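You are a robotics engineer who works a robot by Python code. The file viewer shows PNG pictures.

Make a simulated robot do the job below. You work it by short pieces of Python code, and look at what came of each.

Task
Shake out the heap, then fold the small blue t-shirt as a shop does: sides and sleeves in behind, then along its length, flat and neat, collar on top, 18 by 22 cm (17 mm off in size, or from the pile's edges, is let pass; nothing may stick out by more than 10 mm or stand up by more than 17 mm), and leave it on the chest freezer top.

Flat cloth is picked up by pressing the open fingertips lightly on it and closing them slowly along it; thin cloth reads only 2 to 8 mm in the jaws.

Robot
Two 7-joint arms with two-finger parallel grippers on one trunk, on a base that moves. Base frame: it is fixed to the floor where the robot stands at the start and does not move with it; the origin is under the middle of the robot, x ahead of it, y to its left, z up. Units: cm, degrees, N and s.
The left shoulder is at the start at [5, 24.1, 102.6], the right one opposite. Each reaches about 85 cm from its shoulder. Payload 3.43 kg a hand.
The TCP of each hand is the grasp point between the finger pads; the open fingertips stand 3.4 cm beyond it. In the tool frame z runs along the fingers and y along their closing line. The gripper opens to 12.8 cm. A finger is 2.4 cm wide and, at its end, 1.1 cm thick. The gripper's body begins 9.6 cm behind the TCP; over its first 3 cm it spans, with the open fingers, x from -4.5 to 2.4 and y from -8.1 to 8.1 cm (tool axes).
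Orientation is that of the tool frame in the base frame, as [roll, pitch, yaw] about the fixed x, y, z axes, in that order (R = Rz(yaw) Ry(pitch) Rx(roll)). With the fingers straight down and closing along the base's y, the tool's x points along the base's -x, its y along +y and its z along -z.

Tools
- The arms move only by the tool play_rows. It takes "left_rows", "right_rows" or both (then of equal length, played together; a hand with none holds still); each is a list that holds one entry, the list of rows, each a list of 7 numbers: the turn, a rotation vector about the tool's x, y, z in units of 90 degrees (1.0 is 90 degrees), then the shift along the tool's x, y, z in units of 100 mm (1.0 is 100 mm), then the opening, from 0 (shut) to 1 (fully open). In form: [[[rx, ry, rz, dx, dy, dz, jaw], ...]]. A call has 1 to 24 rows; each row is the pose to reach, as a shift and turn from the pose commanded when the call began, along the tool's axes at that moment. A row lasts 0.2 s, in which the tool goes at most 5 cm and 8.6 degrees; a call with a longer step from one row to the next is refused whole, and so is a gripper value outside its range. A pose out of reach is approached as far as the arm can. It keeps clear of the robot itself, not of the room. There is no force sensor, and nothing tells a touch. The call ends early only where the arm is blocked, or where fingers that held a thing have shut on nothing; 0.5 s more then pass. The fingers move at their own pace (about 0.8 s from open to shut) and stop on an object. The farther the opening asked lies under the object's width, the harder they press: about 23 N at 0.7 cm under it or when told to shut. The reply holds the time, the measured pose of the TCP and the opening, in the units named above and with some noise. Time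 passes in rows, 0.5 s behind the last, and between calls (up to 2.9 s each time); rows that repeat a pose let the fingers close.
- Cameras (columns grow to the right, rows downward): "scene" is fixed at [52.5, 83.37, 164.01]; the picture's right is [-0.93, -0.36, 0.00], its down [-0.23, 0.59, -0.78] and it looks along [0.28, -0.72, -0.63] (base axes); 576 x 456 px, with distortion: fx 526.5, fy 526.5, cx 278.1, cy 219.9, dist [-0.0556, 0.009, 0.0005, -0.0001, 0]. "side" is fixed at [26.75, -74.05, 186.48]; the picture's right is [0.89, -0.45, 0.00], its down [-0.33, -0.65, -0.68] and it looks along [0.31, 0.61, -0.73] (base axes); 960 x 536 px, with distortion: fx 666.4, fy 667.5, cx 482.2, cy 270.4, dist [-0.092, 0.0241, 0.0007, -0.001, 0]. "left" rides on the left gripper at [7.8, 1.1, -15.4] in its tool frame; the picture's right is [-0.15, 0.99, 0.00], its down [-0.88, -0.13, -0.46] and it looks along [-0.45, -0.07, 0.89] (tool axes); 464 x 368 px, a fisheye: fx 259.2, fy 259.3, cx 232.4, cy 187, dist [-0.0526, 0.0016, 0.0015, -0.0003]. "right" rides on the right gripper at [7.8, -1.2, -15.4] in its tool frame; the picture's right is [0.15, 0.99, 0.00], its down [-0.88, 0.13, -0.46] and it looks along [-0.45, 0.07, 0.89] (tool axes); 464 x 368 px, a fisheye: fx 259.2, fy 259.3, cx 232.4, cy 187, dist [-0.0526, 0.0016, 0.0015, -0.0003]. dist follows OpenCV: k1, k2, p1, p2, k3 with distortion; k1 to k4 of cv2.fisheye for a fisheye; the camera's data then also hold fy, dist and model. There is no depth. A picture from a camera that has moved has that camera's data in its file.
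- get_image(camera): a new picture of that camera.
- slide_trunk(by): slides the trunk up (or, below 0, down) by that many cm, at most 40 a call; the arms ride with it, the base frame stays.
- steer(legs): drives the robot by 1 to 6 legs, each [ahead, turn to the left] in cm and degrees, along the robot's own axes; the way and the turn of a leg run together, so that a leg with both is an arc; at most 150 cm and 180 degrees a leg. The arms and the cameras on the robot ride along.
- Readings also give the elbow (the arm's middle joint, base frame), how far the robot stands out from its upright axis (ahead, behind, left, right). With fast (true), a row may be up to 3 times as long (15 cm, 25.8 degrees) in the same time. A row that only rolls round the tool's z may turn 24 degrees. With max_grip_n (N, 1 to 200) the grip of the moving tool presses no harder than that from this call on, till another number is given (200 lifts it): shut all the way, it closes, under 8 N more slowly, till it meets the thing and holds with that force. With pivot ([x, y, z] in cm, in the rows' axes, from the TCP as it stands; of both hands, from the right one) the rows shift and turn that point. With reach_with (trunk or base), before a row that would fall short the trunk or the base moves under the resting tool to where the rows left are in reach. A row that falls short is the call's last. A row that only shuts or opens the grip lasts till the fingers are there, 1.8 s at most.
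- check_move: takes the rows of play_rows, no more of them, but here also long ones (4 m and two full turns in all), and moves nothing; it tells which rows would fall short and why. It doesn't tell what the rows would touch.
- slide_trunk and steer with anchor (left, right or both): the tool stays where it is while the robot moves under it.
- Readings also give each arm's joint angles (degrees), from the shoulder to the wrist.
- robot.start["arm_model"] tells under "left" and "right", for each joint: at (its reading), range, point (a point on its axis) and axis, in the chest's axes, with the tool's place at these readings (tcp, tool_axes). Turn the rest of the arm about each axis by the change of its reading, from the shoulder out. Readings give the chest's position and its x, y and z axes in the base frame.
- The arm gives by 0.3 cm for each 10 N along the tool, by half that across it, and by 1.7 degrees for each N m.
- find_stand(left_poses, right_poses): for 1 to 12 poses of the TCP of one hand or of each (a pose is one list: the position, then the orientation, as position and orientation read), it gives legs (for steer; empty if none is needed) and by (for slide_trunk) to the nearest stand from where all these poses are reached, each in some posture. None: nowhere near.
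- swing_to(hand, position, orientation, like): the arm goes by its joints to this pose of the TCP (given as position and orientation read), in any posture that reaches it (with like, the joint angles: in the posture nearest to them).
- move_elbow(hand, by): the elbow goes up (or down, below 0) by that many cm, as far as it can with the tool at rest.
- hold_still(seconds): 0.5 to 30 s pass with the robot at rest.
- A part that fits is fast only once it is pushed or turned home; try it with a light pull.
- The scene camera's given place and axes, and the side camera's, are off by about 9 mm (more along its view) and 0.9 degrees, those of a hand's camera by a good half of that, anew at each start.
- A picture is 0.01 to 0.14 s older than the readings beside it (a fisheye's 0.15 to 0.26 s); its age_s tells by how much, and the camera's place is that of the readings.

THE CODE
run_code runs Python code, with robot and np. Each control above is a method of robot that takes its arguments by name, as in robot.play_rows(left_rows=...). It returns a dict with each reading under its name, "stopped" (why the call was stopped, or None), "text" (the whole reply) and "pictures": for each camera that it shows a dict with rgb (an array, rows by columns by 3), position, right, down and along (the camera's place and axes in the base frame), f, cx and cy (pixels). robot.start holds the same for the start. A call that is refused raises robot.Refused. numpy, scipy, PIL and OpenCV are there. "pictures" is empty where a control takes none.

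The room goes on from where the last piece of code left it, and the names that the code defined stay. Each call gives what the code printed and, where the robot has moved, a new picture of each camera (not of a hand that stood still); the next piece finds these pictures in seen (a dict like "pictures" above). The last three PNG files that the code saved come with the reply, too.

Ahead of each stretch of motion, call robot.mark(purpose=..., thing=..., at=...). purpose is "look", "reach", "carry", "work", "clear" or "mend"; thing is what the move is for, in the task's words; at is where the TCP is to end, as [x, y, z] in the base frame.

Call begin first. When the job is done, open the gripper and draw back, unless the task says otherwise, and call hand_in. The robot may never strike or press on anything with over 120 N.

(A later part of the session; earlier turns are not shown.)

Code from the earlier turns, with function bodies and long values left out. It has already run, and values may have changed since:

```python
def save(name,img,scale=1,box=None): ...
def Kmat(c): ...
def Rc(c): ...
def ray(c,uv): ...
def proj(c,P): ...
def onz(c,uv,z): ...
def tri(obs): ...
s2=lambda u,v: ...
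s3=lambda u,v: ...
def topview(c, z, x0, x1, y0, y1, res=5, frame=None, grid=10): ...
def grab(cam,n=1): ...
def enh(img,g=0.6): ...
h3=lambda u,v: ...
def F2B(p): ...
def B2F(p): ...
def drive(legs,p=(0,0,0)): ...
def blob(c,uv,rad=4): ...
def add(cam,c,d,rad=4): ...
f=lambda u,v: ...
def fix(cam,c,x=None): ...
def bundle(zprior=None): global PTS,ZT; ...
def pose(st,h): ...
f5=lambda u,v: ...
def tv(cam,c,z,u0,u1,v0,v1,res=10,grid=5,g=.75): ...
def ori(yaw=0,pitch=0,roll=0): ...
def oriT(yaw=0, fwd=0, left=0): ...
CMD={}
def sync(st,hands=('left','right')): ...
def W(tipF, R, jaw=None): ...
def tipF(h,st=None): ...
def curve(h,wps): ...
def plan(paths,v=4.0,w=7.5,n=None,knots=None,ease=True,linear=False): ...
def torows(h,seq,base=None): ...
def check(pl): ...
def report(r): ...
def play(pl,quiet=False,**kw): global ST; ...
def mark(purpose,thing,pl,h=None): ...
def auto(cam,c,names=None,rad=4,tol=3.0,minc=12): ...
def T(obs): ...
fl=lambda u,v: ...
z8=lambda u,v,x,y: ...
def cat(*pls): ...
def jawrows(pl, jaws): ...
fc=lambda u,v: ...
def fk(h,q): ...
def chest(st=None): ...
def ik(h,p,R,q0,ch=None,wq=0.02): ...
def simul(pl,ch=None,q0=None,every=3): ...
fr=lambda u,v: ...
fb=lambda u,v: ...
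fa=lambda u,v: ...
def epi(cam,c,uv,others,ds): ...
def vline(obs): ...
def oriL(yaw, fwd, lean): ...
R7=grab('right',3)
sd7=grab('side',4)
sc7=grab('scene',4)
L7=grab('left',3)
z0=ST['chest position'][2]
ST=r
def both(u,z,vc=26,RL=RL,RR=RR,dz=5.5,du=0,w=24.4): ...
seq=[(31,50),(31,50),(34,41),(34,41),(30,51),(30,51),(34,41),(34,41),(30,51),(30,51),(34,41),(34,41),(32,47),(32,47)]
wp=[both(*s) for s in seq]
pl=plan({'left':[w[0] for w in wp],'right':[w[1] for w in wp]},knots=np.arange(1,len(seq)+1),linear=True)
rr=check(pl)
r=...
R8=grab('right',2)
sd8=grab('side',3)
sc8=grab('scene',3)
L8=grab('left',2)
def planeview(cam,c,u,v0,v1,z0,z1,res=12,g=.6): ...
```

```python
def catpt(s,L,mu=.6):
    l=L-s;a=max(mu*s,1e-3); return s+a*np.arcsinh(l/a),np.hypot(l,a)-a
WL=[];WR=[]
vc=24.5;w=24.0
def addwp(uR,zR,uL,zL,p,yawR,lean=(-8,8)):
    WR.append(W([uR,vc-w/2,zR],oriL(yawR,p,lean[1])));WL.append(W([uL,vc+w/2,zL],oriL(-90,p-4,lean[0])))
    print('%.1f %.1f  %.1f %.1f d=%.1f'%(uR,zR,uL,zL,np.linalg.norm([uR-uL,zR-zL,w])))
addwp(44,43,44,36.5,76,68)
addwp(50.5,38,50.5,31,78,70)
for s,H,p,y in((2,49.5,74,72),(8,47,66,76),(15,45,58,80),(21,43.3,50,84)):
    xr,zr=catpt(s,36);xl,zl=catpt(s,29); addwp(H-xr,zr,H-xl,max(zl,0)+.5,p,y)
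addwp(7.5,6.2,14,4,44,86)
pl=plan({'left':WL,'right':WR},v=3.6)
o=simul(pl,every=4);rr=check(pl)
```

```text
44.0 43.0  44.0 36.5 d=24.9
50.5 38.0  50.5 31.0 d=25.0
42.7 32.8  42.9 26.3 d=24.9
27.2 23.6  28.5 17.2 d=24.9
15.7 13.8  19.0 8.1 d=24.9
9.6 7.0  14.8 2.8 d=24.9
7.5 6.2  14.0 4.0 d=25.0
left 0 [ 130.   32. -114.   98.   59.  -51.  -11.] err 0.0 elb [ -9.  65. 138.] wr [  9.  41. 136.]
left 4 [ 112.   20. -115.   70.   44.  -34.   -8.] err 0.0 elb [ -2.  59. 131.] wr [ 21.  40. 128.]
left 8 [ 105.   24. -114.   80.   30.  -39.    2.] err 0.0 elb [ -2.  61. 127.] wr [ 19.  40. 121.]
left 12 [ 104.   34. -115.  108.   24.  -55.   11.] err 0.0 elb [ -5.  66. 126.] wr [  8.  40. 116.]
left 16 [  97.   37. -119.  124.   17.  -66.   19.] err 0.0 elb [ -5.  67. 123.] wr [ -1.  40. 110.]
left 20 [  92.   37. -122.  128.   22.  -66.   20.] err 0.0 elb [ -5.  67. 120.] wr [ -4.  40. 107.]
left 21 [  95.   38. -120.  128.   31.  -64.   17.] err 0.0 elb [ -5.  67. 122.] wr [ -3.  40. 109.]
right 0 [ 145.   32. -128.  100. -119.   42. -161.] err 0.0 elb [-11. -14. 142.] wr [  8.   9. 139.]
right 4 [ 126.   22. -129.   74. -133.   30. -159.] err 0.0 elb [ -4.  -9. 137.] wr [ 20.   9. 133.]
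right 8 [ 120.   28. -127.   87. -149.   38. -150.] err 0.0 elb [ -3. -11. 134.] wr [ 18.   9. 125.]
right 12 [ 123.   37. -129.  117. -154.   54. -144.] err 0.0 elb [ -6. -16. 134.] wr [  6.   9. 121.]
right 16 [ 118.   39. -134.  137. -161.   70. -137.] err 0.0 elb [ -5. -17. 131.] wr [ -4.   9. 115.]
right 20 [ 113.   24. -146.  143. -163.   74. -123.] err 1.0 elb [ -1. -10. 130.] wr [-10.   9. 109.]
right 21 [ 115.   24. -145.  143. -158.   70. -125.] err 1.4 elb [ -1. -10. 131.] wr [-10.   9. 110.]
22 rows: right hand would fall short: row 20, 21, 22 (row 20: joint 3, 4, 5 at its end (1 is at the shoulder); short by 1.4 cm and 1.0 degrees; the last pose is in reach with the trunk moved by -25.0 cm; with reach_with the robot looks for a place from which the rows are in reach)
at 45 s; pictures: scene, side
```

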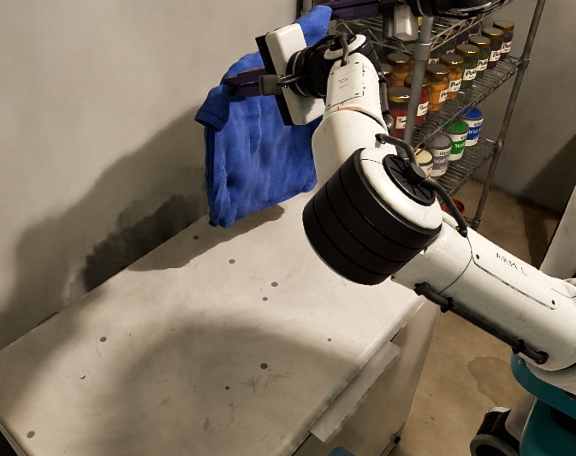

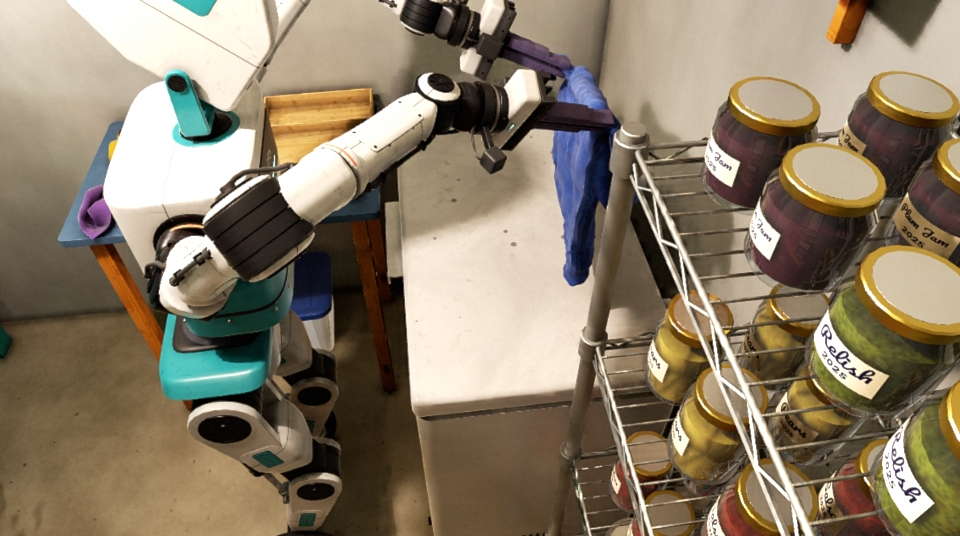

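```python
WL=[];WR=[]
def addwp(uR,zR,uL,zL,pR,pL,yawR,lean=(-8,8)):
    WR.append(W([uR,vc-w/2,zR],oriL(yawR,pR,lean[1])));WL.append(W([uL,vc+w/2,zL],oriL(-90,pL,lean[0])))
addwp(44,43,44,36.5,76,72,68)
addwp(50.5,38,50.5,31,78,74,70)
for s,H,pR,pL,y in((2,49.5,74,70,72),(8,47,62,60,74),(15,45,48,50,74)):
    xr,zr=catpt(s,36);xl,zl=catpt(s,29); addwp(H-xr,zr,H-xl,max(zl,0)+.5,pR,pL,y)
addwp(8.5,8.0,14.3,4.6,35,42,72)
pl=plan({'left':WL,'right':WR},v=3.4)
o=simul(pl,every=6);rr=check(pl)
if 'every row' in rr['text']:
    mark('carry','lay the small blue t-shirt face down on the chest freezer top',pl,'right'); r=play(pl)
```

```text
left 0 [ 130.   32. -114.   98.   59.  -51.  -11.] err 0.0 elb [ -9.  65. 138.] wr [  9.  41. 136.]
left 6 [ 105.   14. -116.   57.   41.  -27.   -8.] err 0.0 elb [ -1.  56. 128.] wr [ 25.  40. 124.]
left 12 [ 105.   32. -115.  101.   27.  -50.    8.] err 0.0 elb [ -4.  65. 127.] wr [ 11.  40. 118.]
left 18 [  98.   37. -119.  123.   23.  -64.   17.] err 0.0 elb [ -5.  67. 123.] wr [ -0.  40. 111.]
left 22 [  95.   37. -121.  128.   28.  -65.   18.] err 0.0 elb [ -5.  67. 122.] wr [ -4.  40. 109.]
right 0 [ 145.   32. -128.  101. -119.   42. -161.] err 0.0 elb [-11. -14. 142.] wr [  8.   9. 140.]
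right 6 [ 118.   19. -128.   64. -138.   26. -158.] err 0.0 elb [ -1.  -7. 134.] wr [ 24.   9. 129.]
right 12 [ 124.   35. -129.  109. -150.   49. -147.] err 0.0 elb [ -5. -15. 134.] wr [ 10.   9. 123.]
right 18 [ 122.   40. -132.  135. -146.   62. -139.] err 0.0 elb [ -6. -17. 133.] wr [ -3.   9. 117.]
right 22 [ 117.   39. -133.  142. -138.   62. -134.] err 0.0 elb [ -5. -17. 131.] wr [ -7.   9. 115.]
23 rows: every row is in reach
left tip [14.17 36.52  4.65] cmd [14.3 36.5  4.6] jaw 0.5 q [96.4, 37.2, -121.9, 128.6, 28.6, -64.8, 19.0] elbow [ -5.04  67.39 122.4 ]
right tip [ 8.43 12.5   8.05] cmd [ 8.5 12.5  8. ] jaw 0.25 q [111.3, 42.5, -127.2, 141.9, -137.6, 66.0, -139.0] elbow [ -5.13 -18.1  128.1 ]
t 50.5 stopped None chest [-34.31  24.86 120.59]
at 51 s; pictures: scene, right, left, side
```

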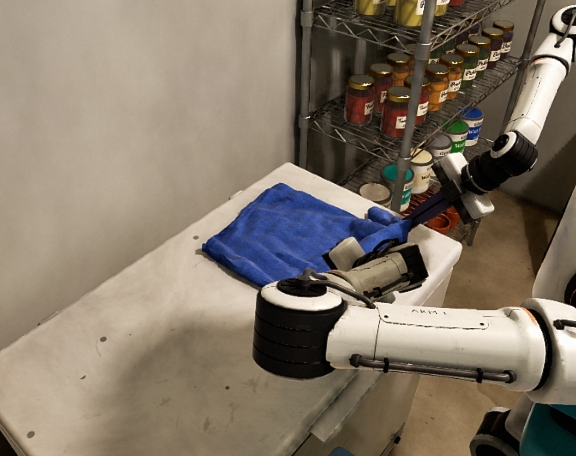

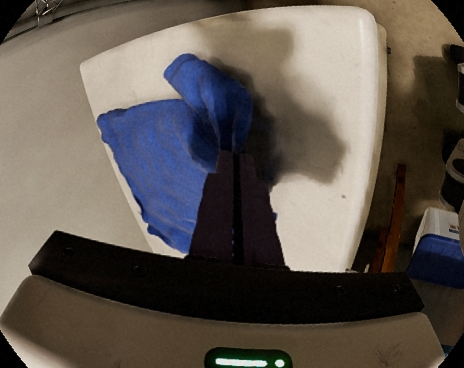

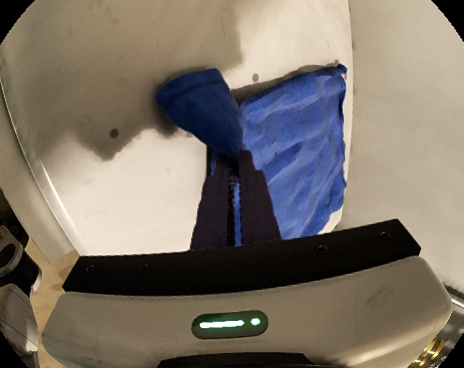

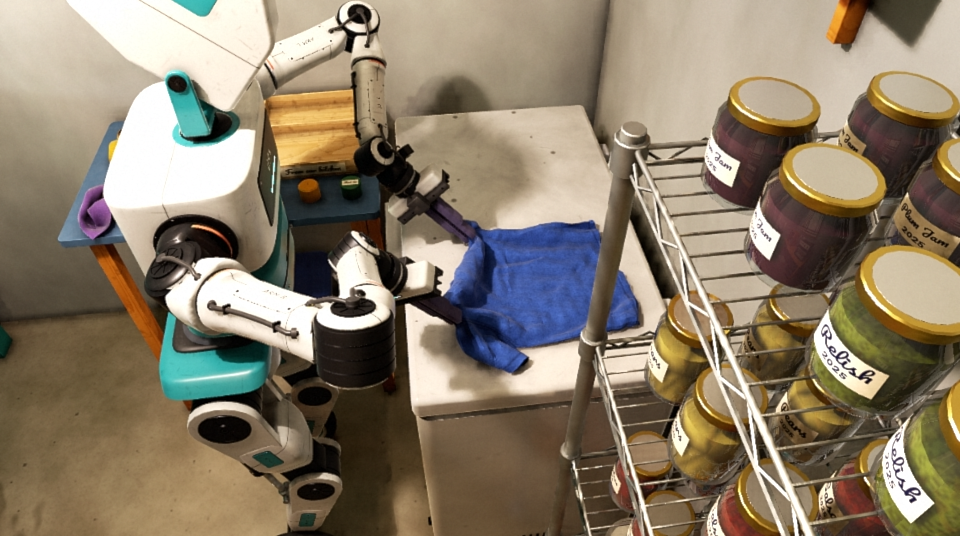

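```python
sd9=grab('side',5);sc9=grab('scene',5);L9=grab('left',2);R9=grab('right',2)
save('a.png',enh(sd9['rgb'],.6),6,(420,205,650,385))
save('b.png',enh(sc9['rgb'],.6),5,(190,170,450,310))
ims=[tv(k,c,ZT+.7,0,54,0,54,11) for k,c in(('scene',sc9),('side',sd9),('left',L9),('right',R9))]
save('c.png',np.vstack([np.hstack(ims[:2]),np.hstack(ims[2:])]))
```

```text
at 51 s; pictures: a.png, b.png, c.png
```

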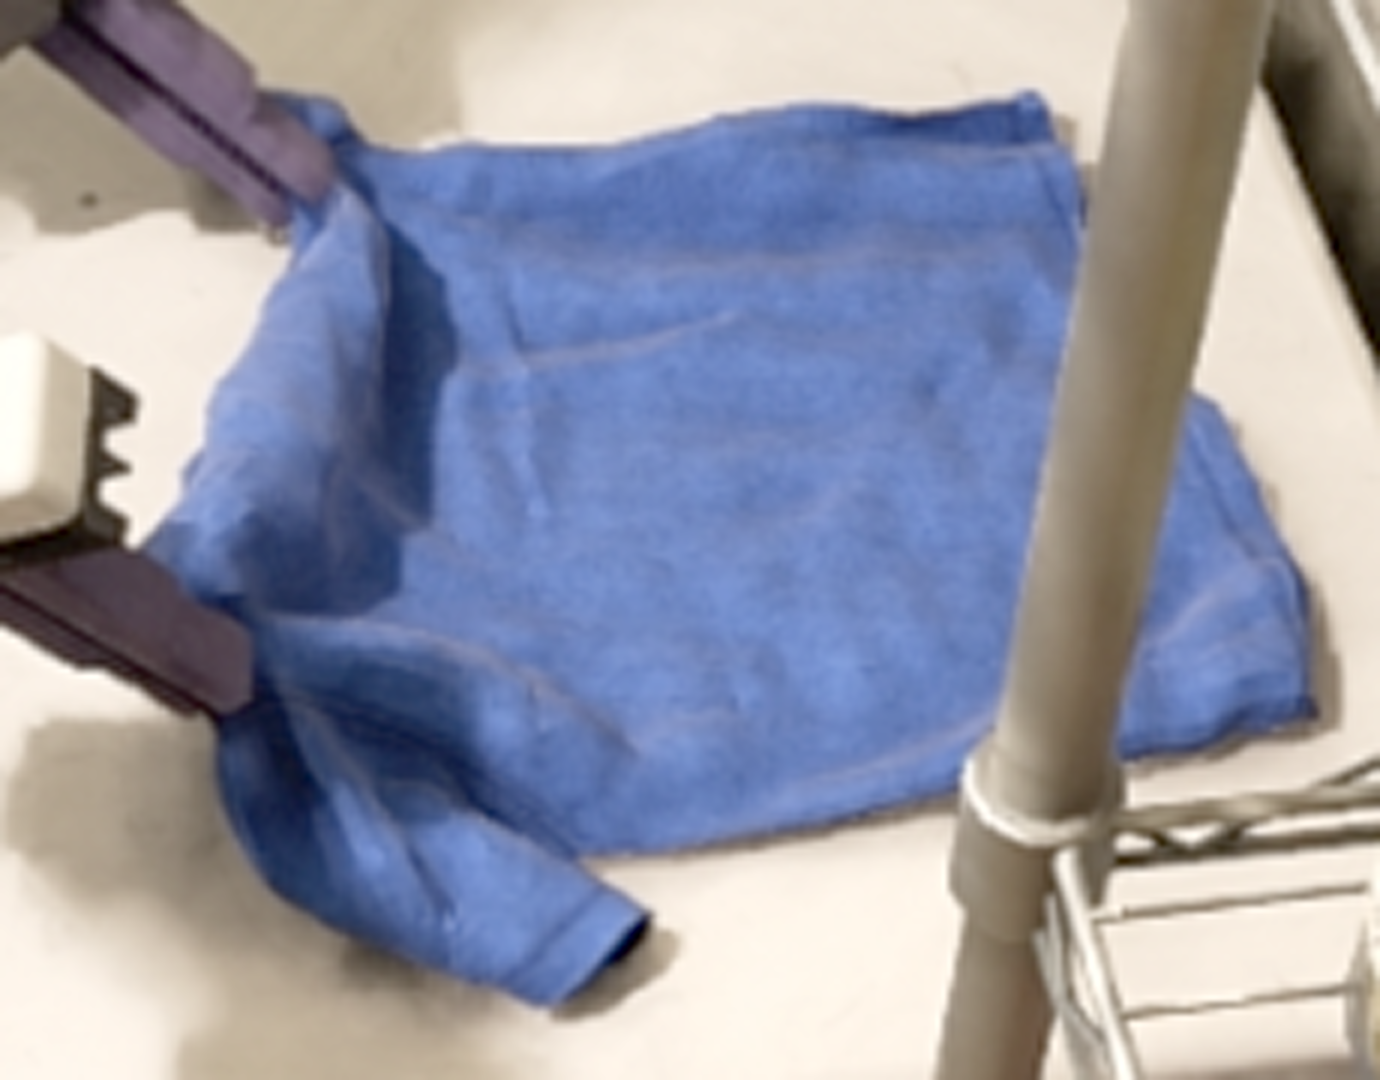

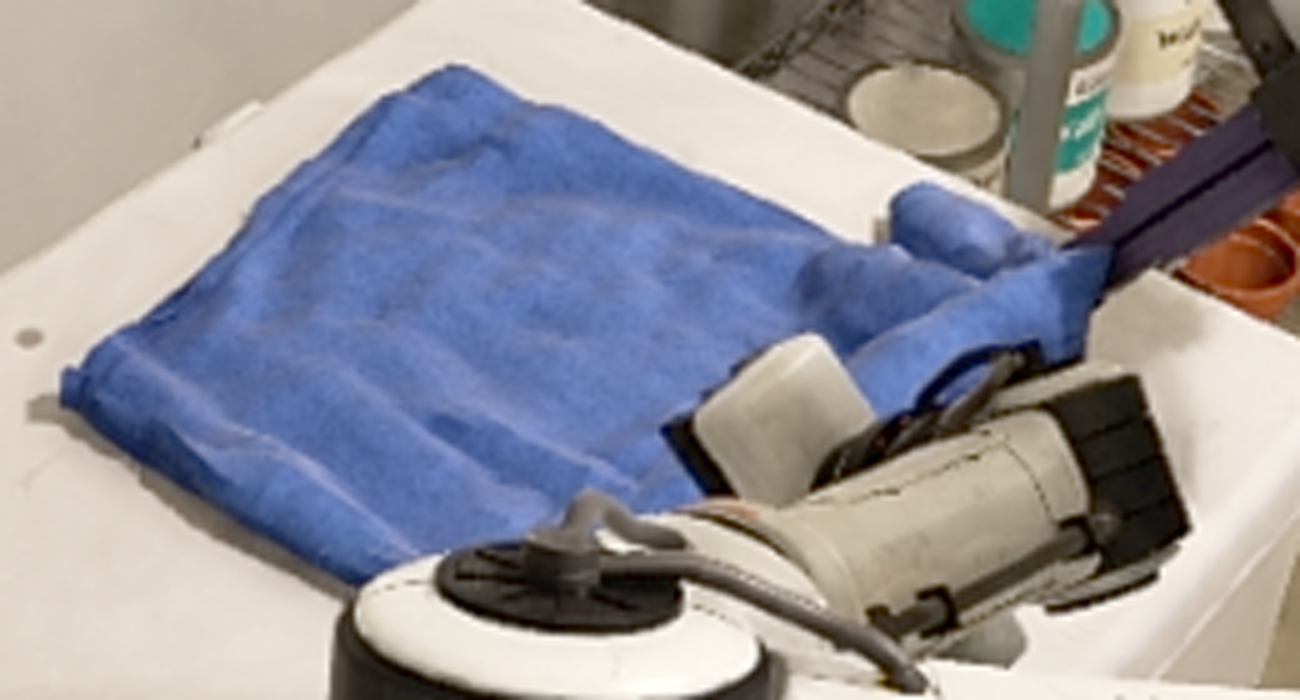

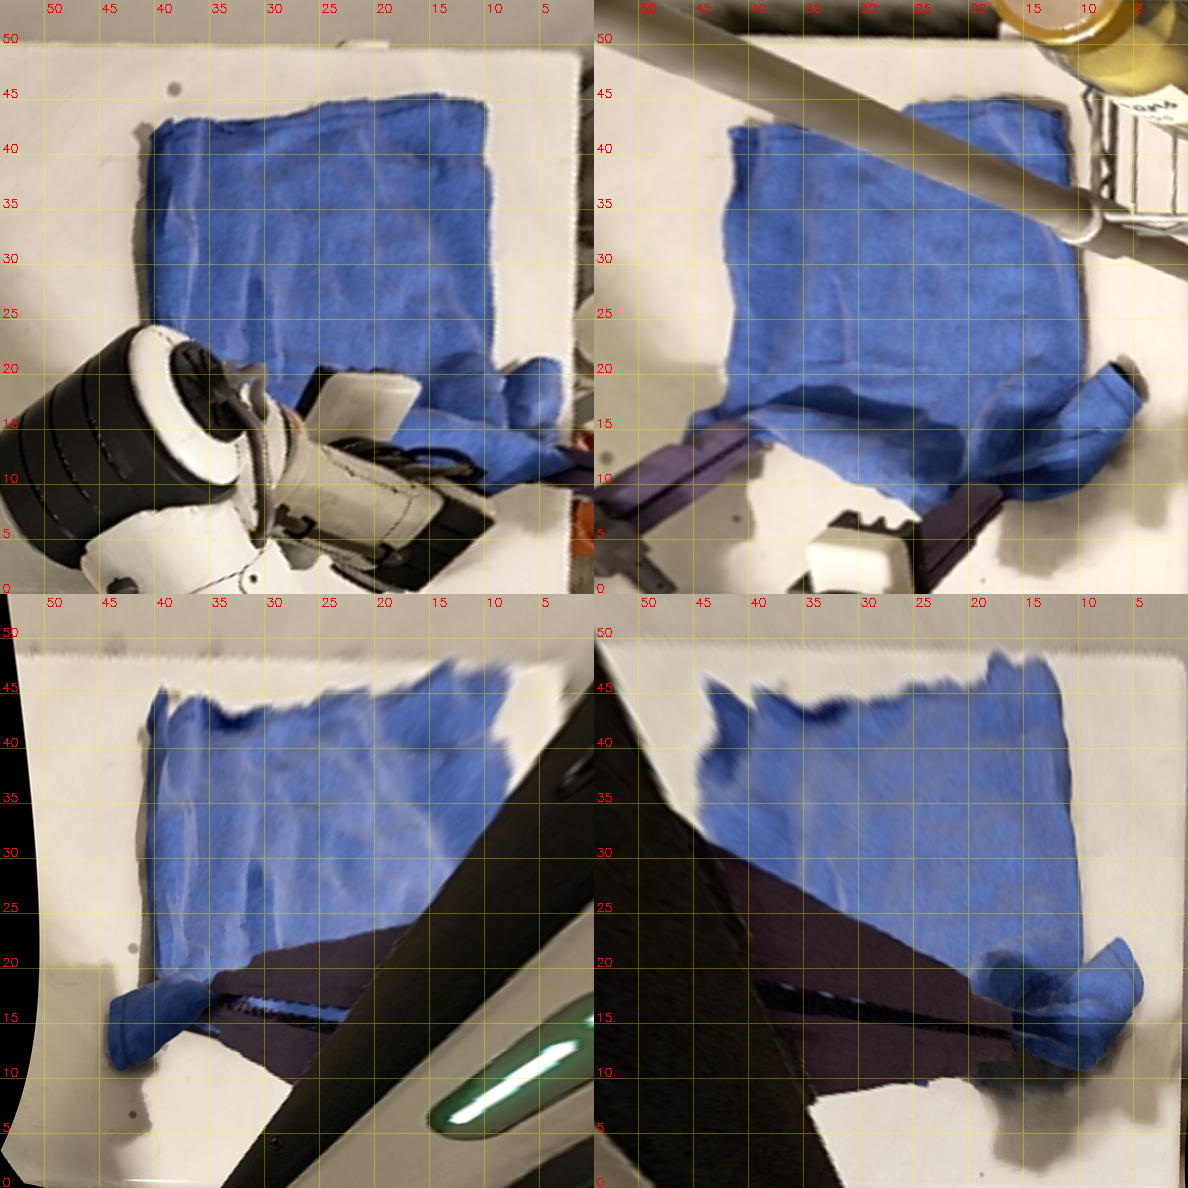

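```python
RLg=oriL(-90,38,-8)
pl=plan({'left':[W([13.6,36.5,2.3],RLg)],'right':[W([7.6,12.5,5.5],oriL(72,30,8))]},v=1.5)
jawrows(pl,{'left':[3,3,3],'right':[None]*3})
sv=dict(CMD)
for h in pl: CMD[h]=pl[h][-1]
p2=plan({'left':[W([10,37,7],oriL(-90,30,-8),3.5),W([9,37,12],oriL(-90,15,-8),4.5)]},v=2.5)
CMD.update(sv)
p2['right']=[pl['right'][-1]]*len(p2['left'])
pl=cat(pl,p2); rr=check(pl)
if 'every row' in rr['text']:
    mark('carry','lay the small blue t-shirt face down on the chest freezer top',pl,'left'); r=play(pl)
    sd9=grab('side',4);sc9=grab('scene',3);L9=grab('left',3);R9=grab('right',2)
    save('a.png',enh(sd9['rgb'],.6),6,(420,205,650,385))
    save('b.png',enh(L9['rgb'],.6),4,(100,40,420,270))
```

```text
11 rows: every row is in reach
left tip [ 8.92 36.98 12.04] cmd [ 9. 37. 12.] jaw 4.61 q [113.8, 39.8, -112.7, 121.7, 88.5, -63.5, -11.7] elbow [ -7.59  68.3  130.1 ]
right tip [ 7.56 12.53  5.6 ] cmd [ 7.6 12.5  5.5] jaw 0.25 q [109.0, 42.1, -128.1, 139.4, -135.2, 62.8, -140.7] elbow [ -4.66 -17.93 127.3 ]
t 54.0 stopped None chest [-34.31  24.85 120.67]
at 54 s; pictures: scene, right, left, side, a.png, b.png
```

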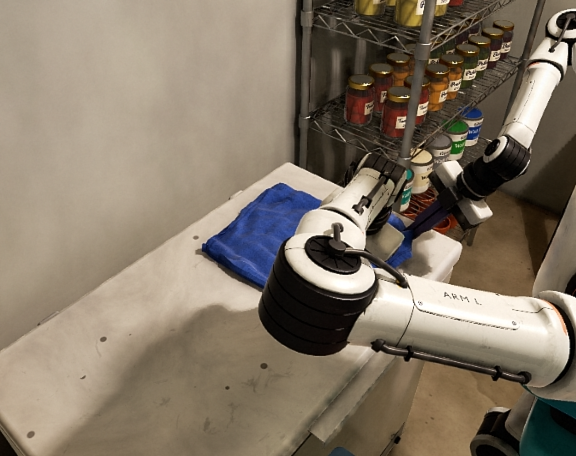

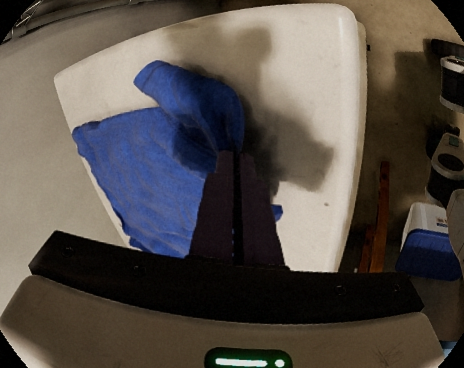

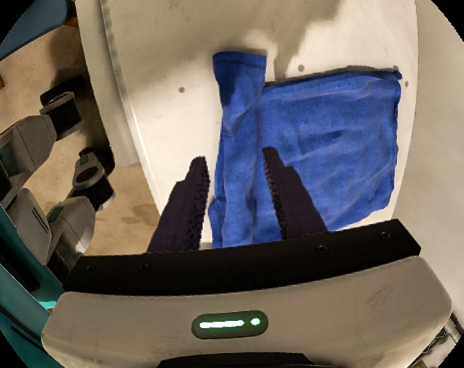

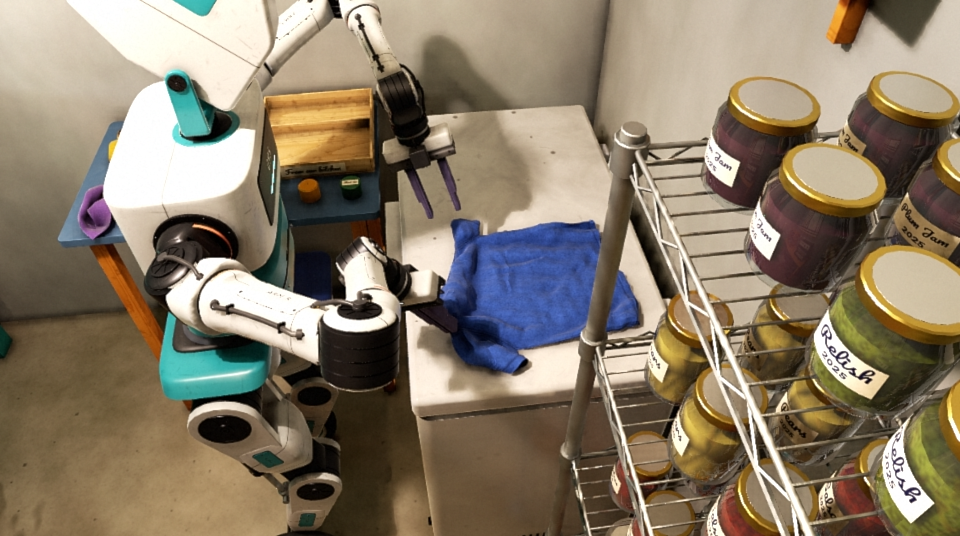

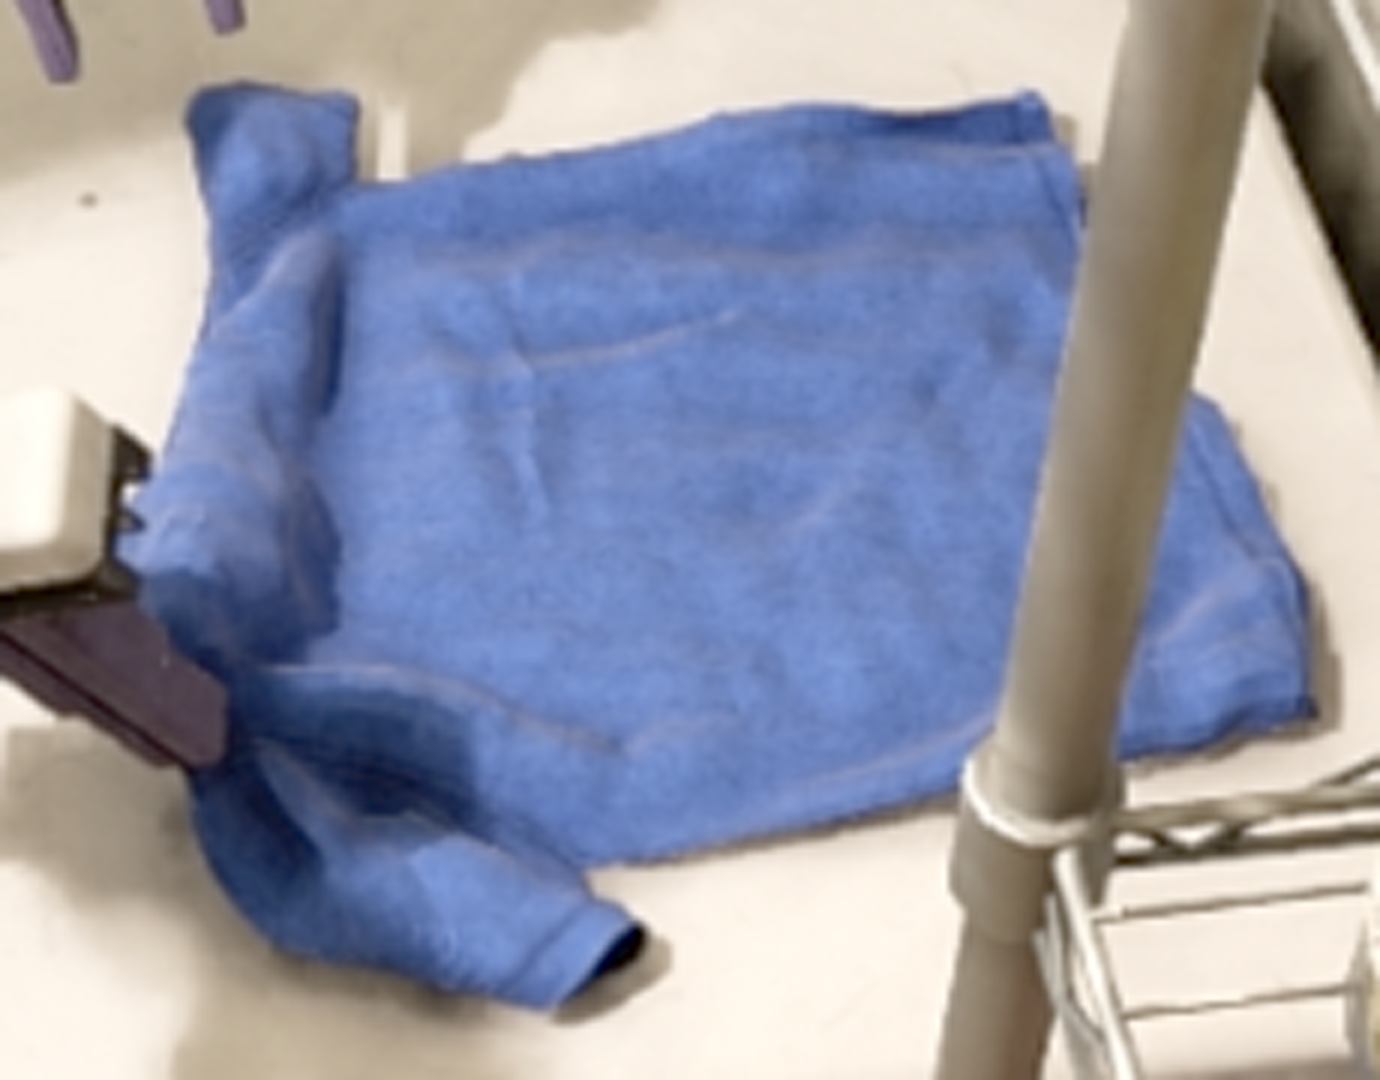

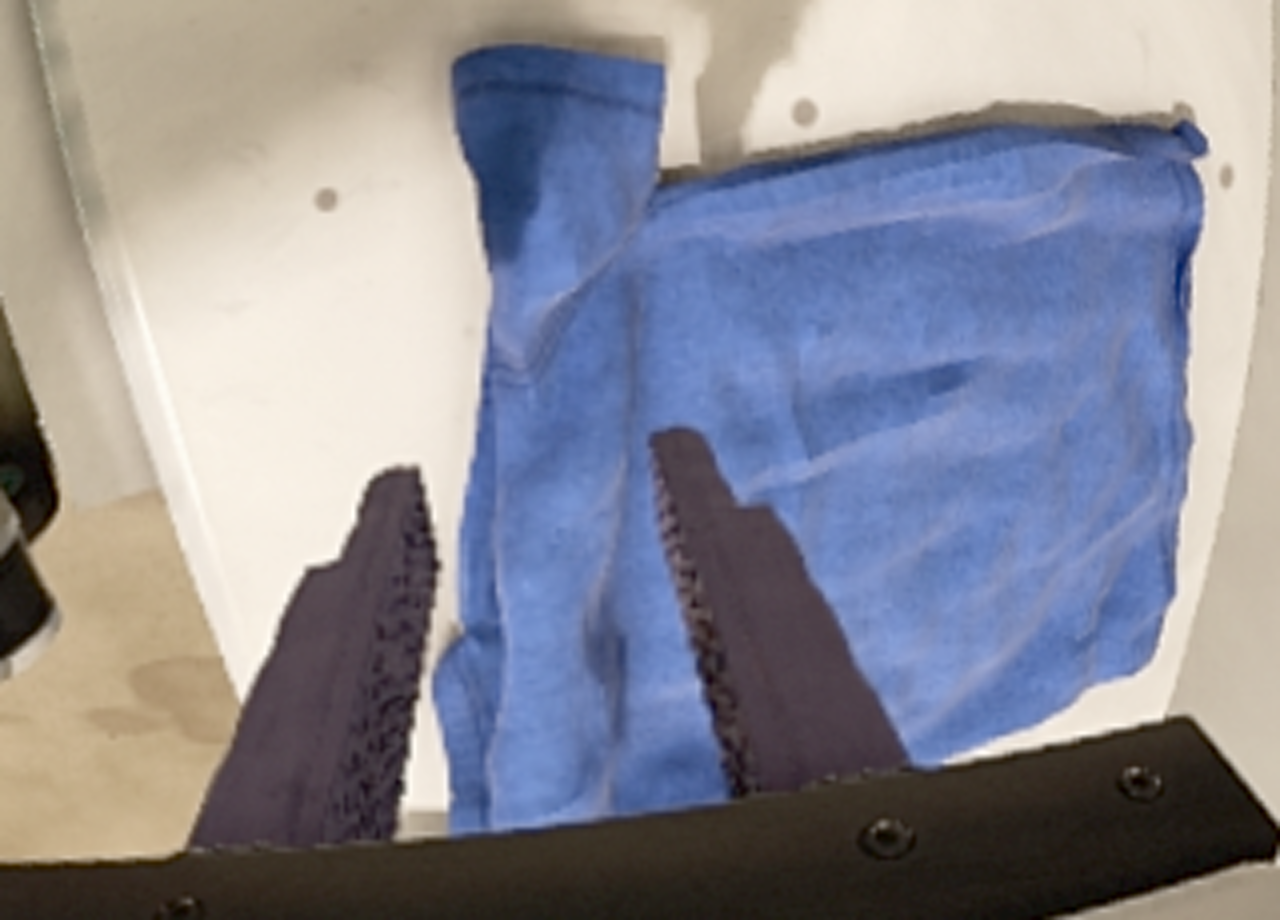

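```python
save('a.png',np.hstack([tv('left',L9,ZT+.5,2,24,18,50,28,grid=2,g=.6)]))
save('b.png',enh(L9['rgb'],.55),9,(190,40,300,250))
f=lambda u,v:((u+.5)/4-.5+100,(v+.5)/4-.5+40)
g=lambda u,v:((u+.5)/6-.5+420,(v+.5)/6-.5+205)
print('seam at roll',*T([('left',L9,f(492,375)),('side',sd9,g(212,300))]))
print('cuff near',*T([('left',L9,f(453,70)),('side',sd9,g(187,110))]))
print('cuff far',*T([('left',L9,f(663,67)),('side',sd9,g(355,97))]))
print('collar',*T([('left',L9,f(435,680)),('right',R9,(281,207))]))
```

```text
seam at roll [10.52 35.22  0.78] [0.17, 0.17]
cuff near [10.83 44.86  1.06] [0.03, 0.03]
cuff far [16.91 44.01  1.61] [0.11, 0.11]
collar [ 6.66 22.41 -1.62] [0.3, 0.3]
at 54 s; pictures: a.png, b.png
```

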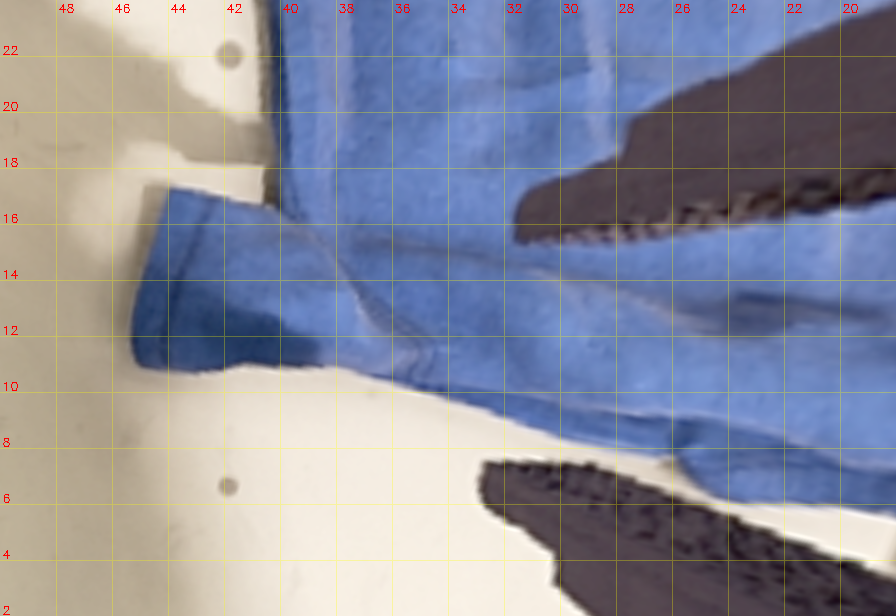

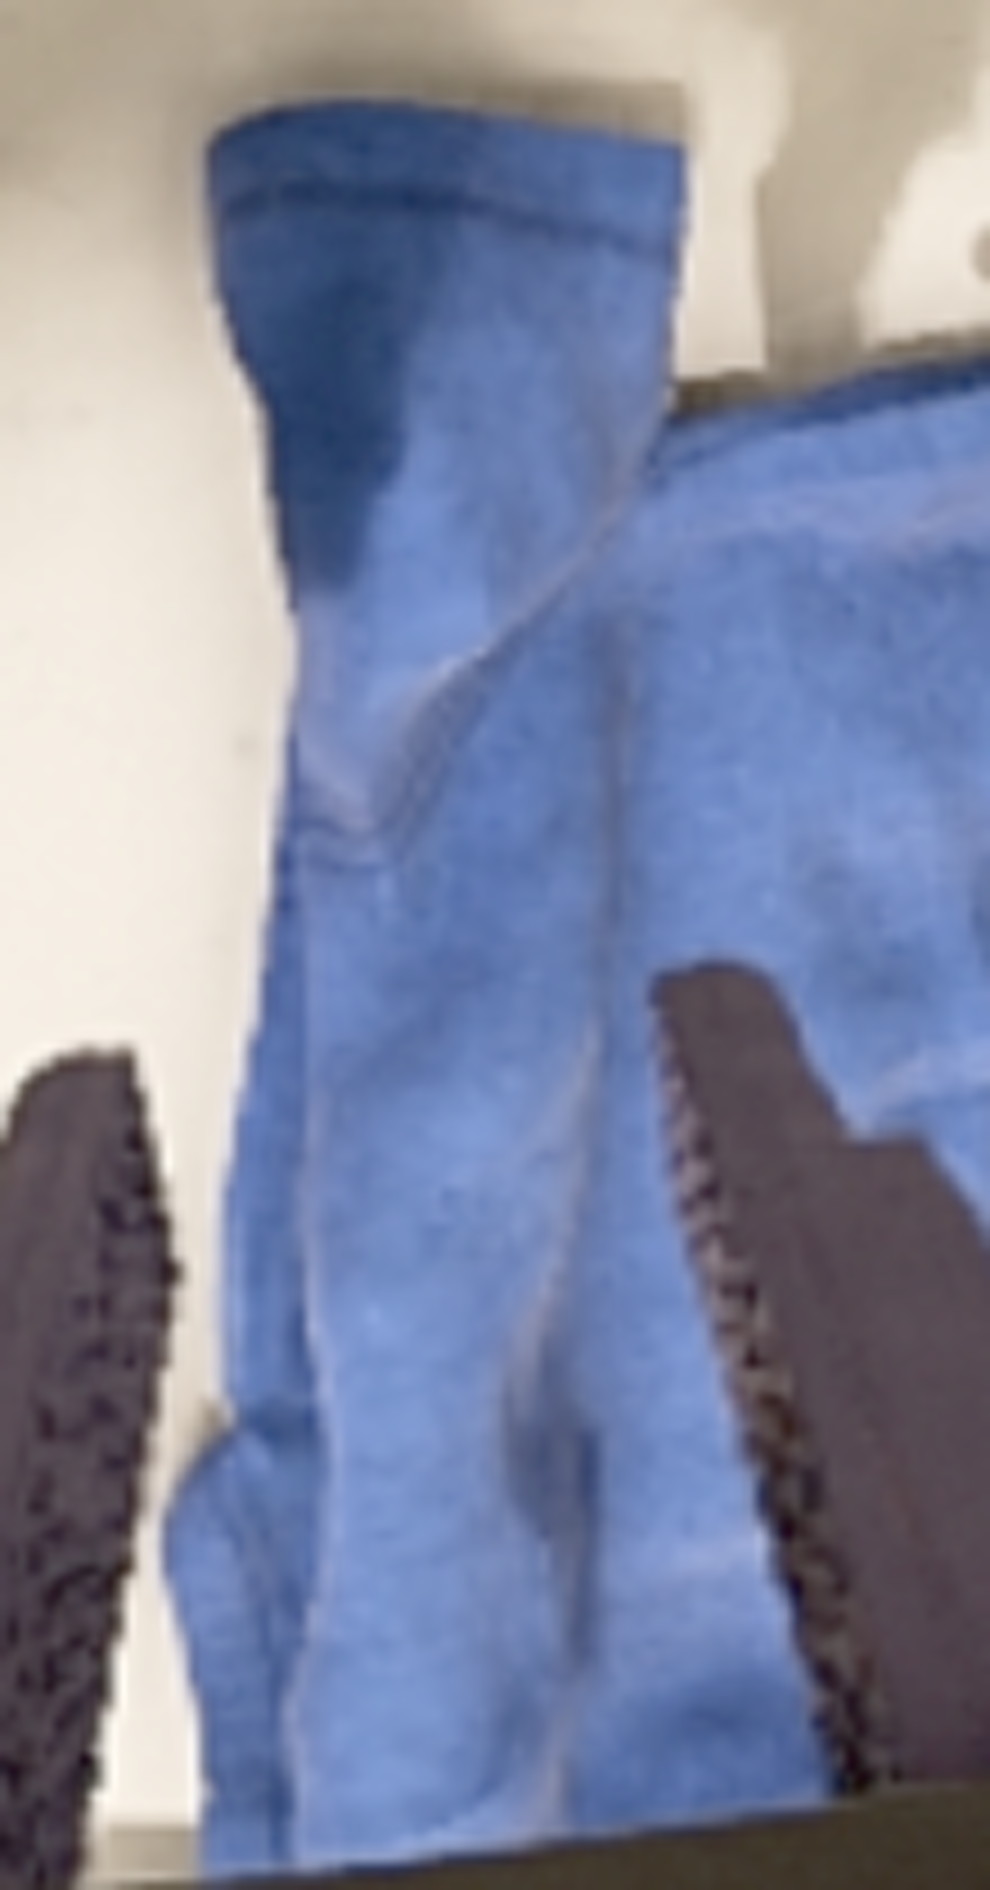

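```python
Rg=oriT(-104,0,0)
pl=plan({'left':[W([10.2,34.8,4],Rg,3.4),W([10.2,34.6,0.0],Rg,3.4)]},v=2.2)
jawrows(pl,[None])
mark('reach','small blue t-shirt (left shoulder)',pl)
r=play(pl)
La=grab('left',2)
pl={'left':[CMD['left']]}; jawrows(pl,[2.7,2,1.3,0,0]); pl['left']=pl['left'][1:]
r=play(pl)
Lb=grab('left',2)
save('a.png',np.hstack([enh(La['rgb'],.6)[40:270,130:340],enh(Lb['rgb'],.6)[40:270,130:340]]),3.5)
```

```text
left tip [10.19 34.56  0.61] cmd [10.2 34.6  0. ] jaw 3.29 q [99.4, 21.5, -117.1, 97.0, 96.0, -65.2, -33.5] elbow [ -1.24  59.82 124.5 ]
right tip [ 7.5  12.54  5.63] cmd [ 7.6 12.5  5.5] jaw 0.25 q [109.1, 42.2, -128.0, 139.4, -135.0, 62.8, -140.7] elbow [ -4.76 -17.96 127.3 ]
t 55.9 stopped None chest [-34.41  24.86 120.59]
left tip [10.32 34.44  0.65] cmd [10.2 34.6  0. ] jaw 0.27 q [99.5, 21.4, -117.0, 97.0, 95.8, -65.2, -33.8] elbow [ -1.21  59.72 124.5 ]
right tip [ 7.51 12.51  5.63] cmd [ 7.6 12.5  5.5] jaw 0.25 q [109.2, 42.2, -128.0, 139.4, -134.9, 62.8, -140.7] elbow [ -4.76 -17.96 127.3 ]
t 57.9 stopped None chest [-34.39  24.82 120.56]
at 58 s; pictures: scene, left, side, a.png
```

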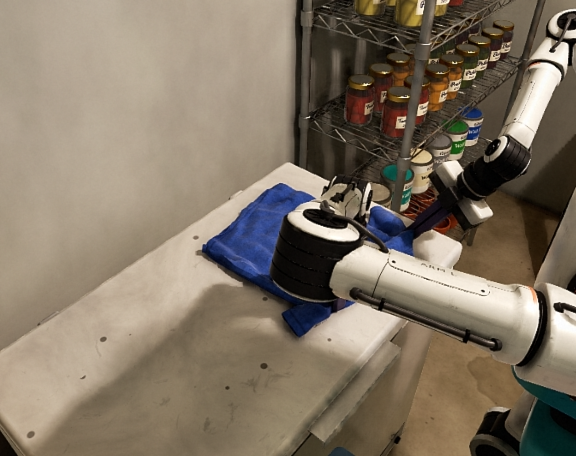

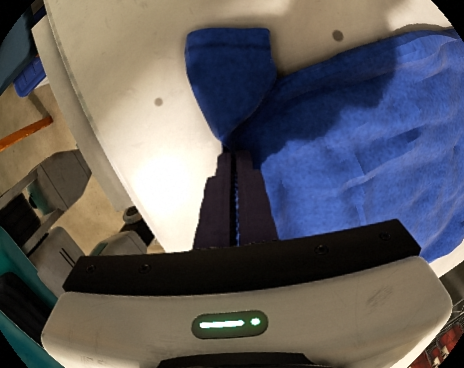

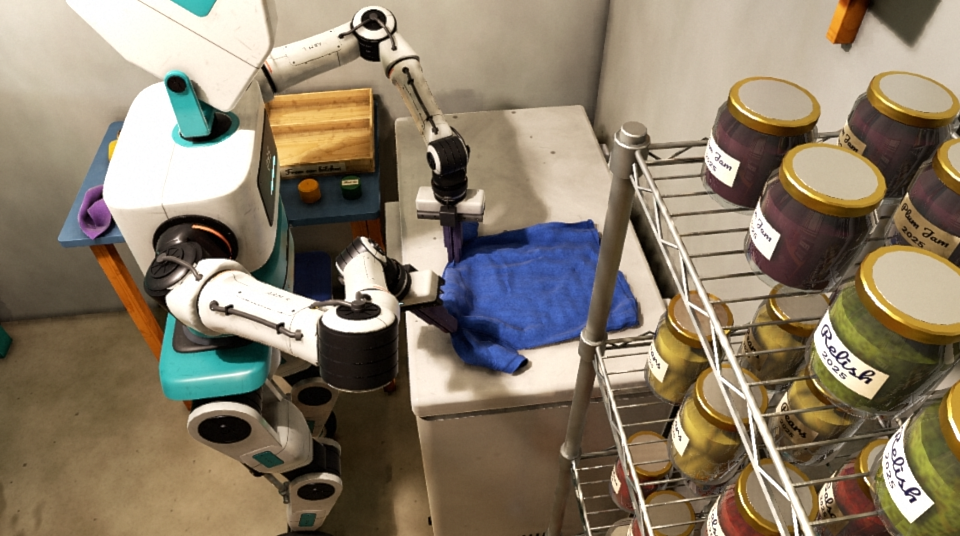

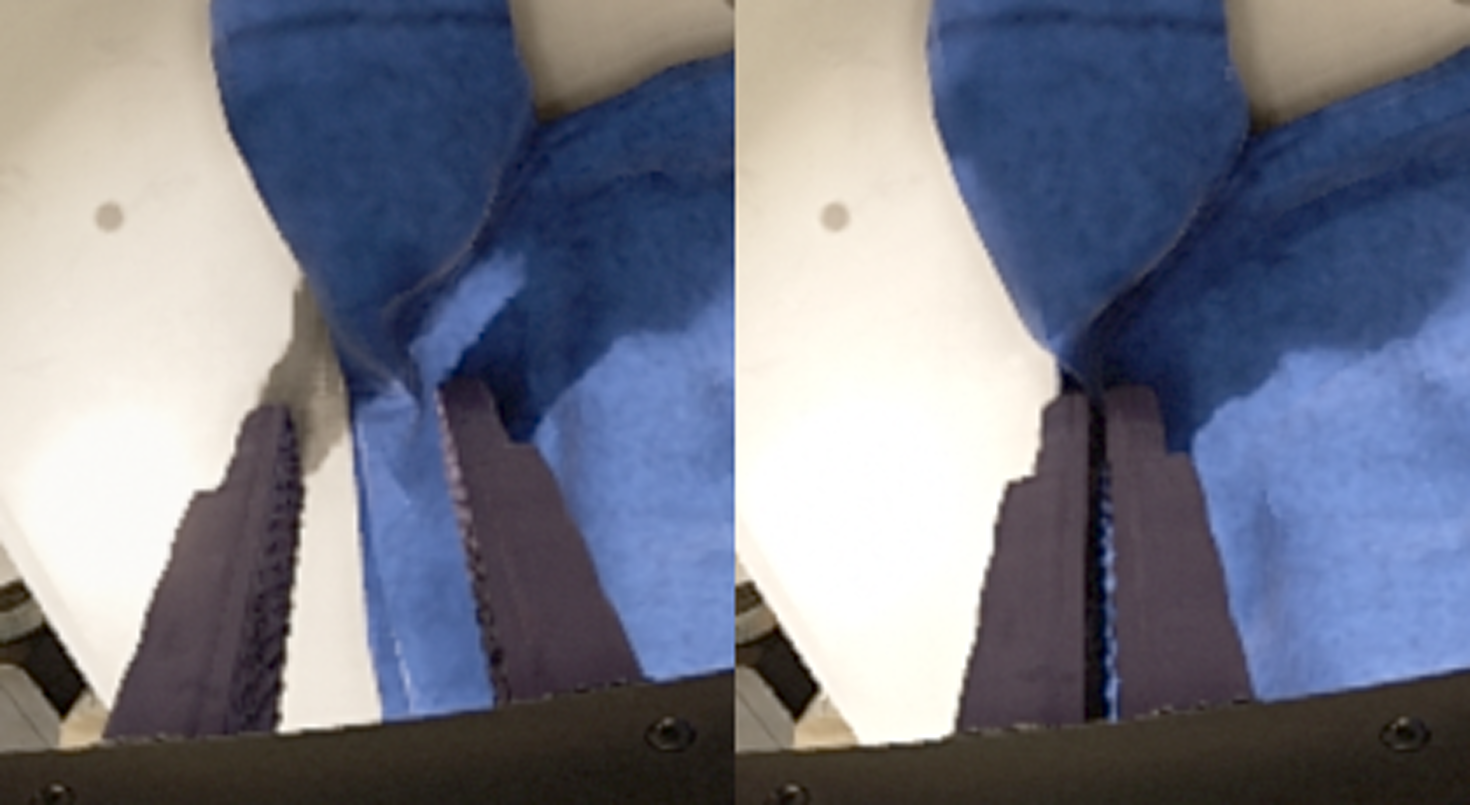

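```python
pl=plan({'left':[W([8.8,35.6,4],oriL(-98,10,-3),0),W([5.4,38.6,3.6],oriL(-92,26,-5))],
         'right':[W([7.0,12.8,5.2],oriL(74,29,8),0),W([5.4,13.0,3.8],oriL(76,26,8))]},v=1.5,w=5)
rr=check(pl)
if 'every row' in rr['text']:
    mark('work','spread the small blue t-shirt flat',pl,'left'); r=play(pl)
    sd9=grab('side',4);L9=grab('left',2);R9=grab('right',2)
    save('a.png',enh(sd9['rgb'],.6),6,(420,205,650,385))
```

```text
8 rows: every row is in reach
left tip [ 5.31 38.58  3.67] cmd [ 5.4 38.6  3.6] jaw 0.25 q [105.5, 38.2, -125.0, 136.6, 50.4, -64.0, 14.9] elbow [ -5.93  67.82 126.2 ]
right tip [ 5.37 13.07  3.84] cmd [ 5.4 13.   3.8] jaw 0.25 q [108.0, 40.1, -128.8, 139.5, -133.0, 61.8, -143.3] elbow [ -4.01 -17.07 127.  ]
t 60.0 stopped None chest [-34.31  24.84 120.53]
at 60 s; pictures: scene, right, left, side, a.png
```

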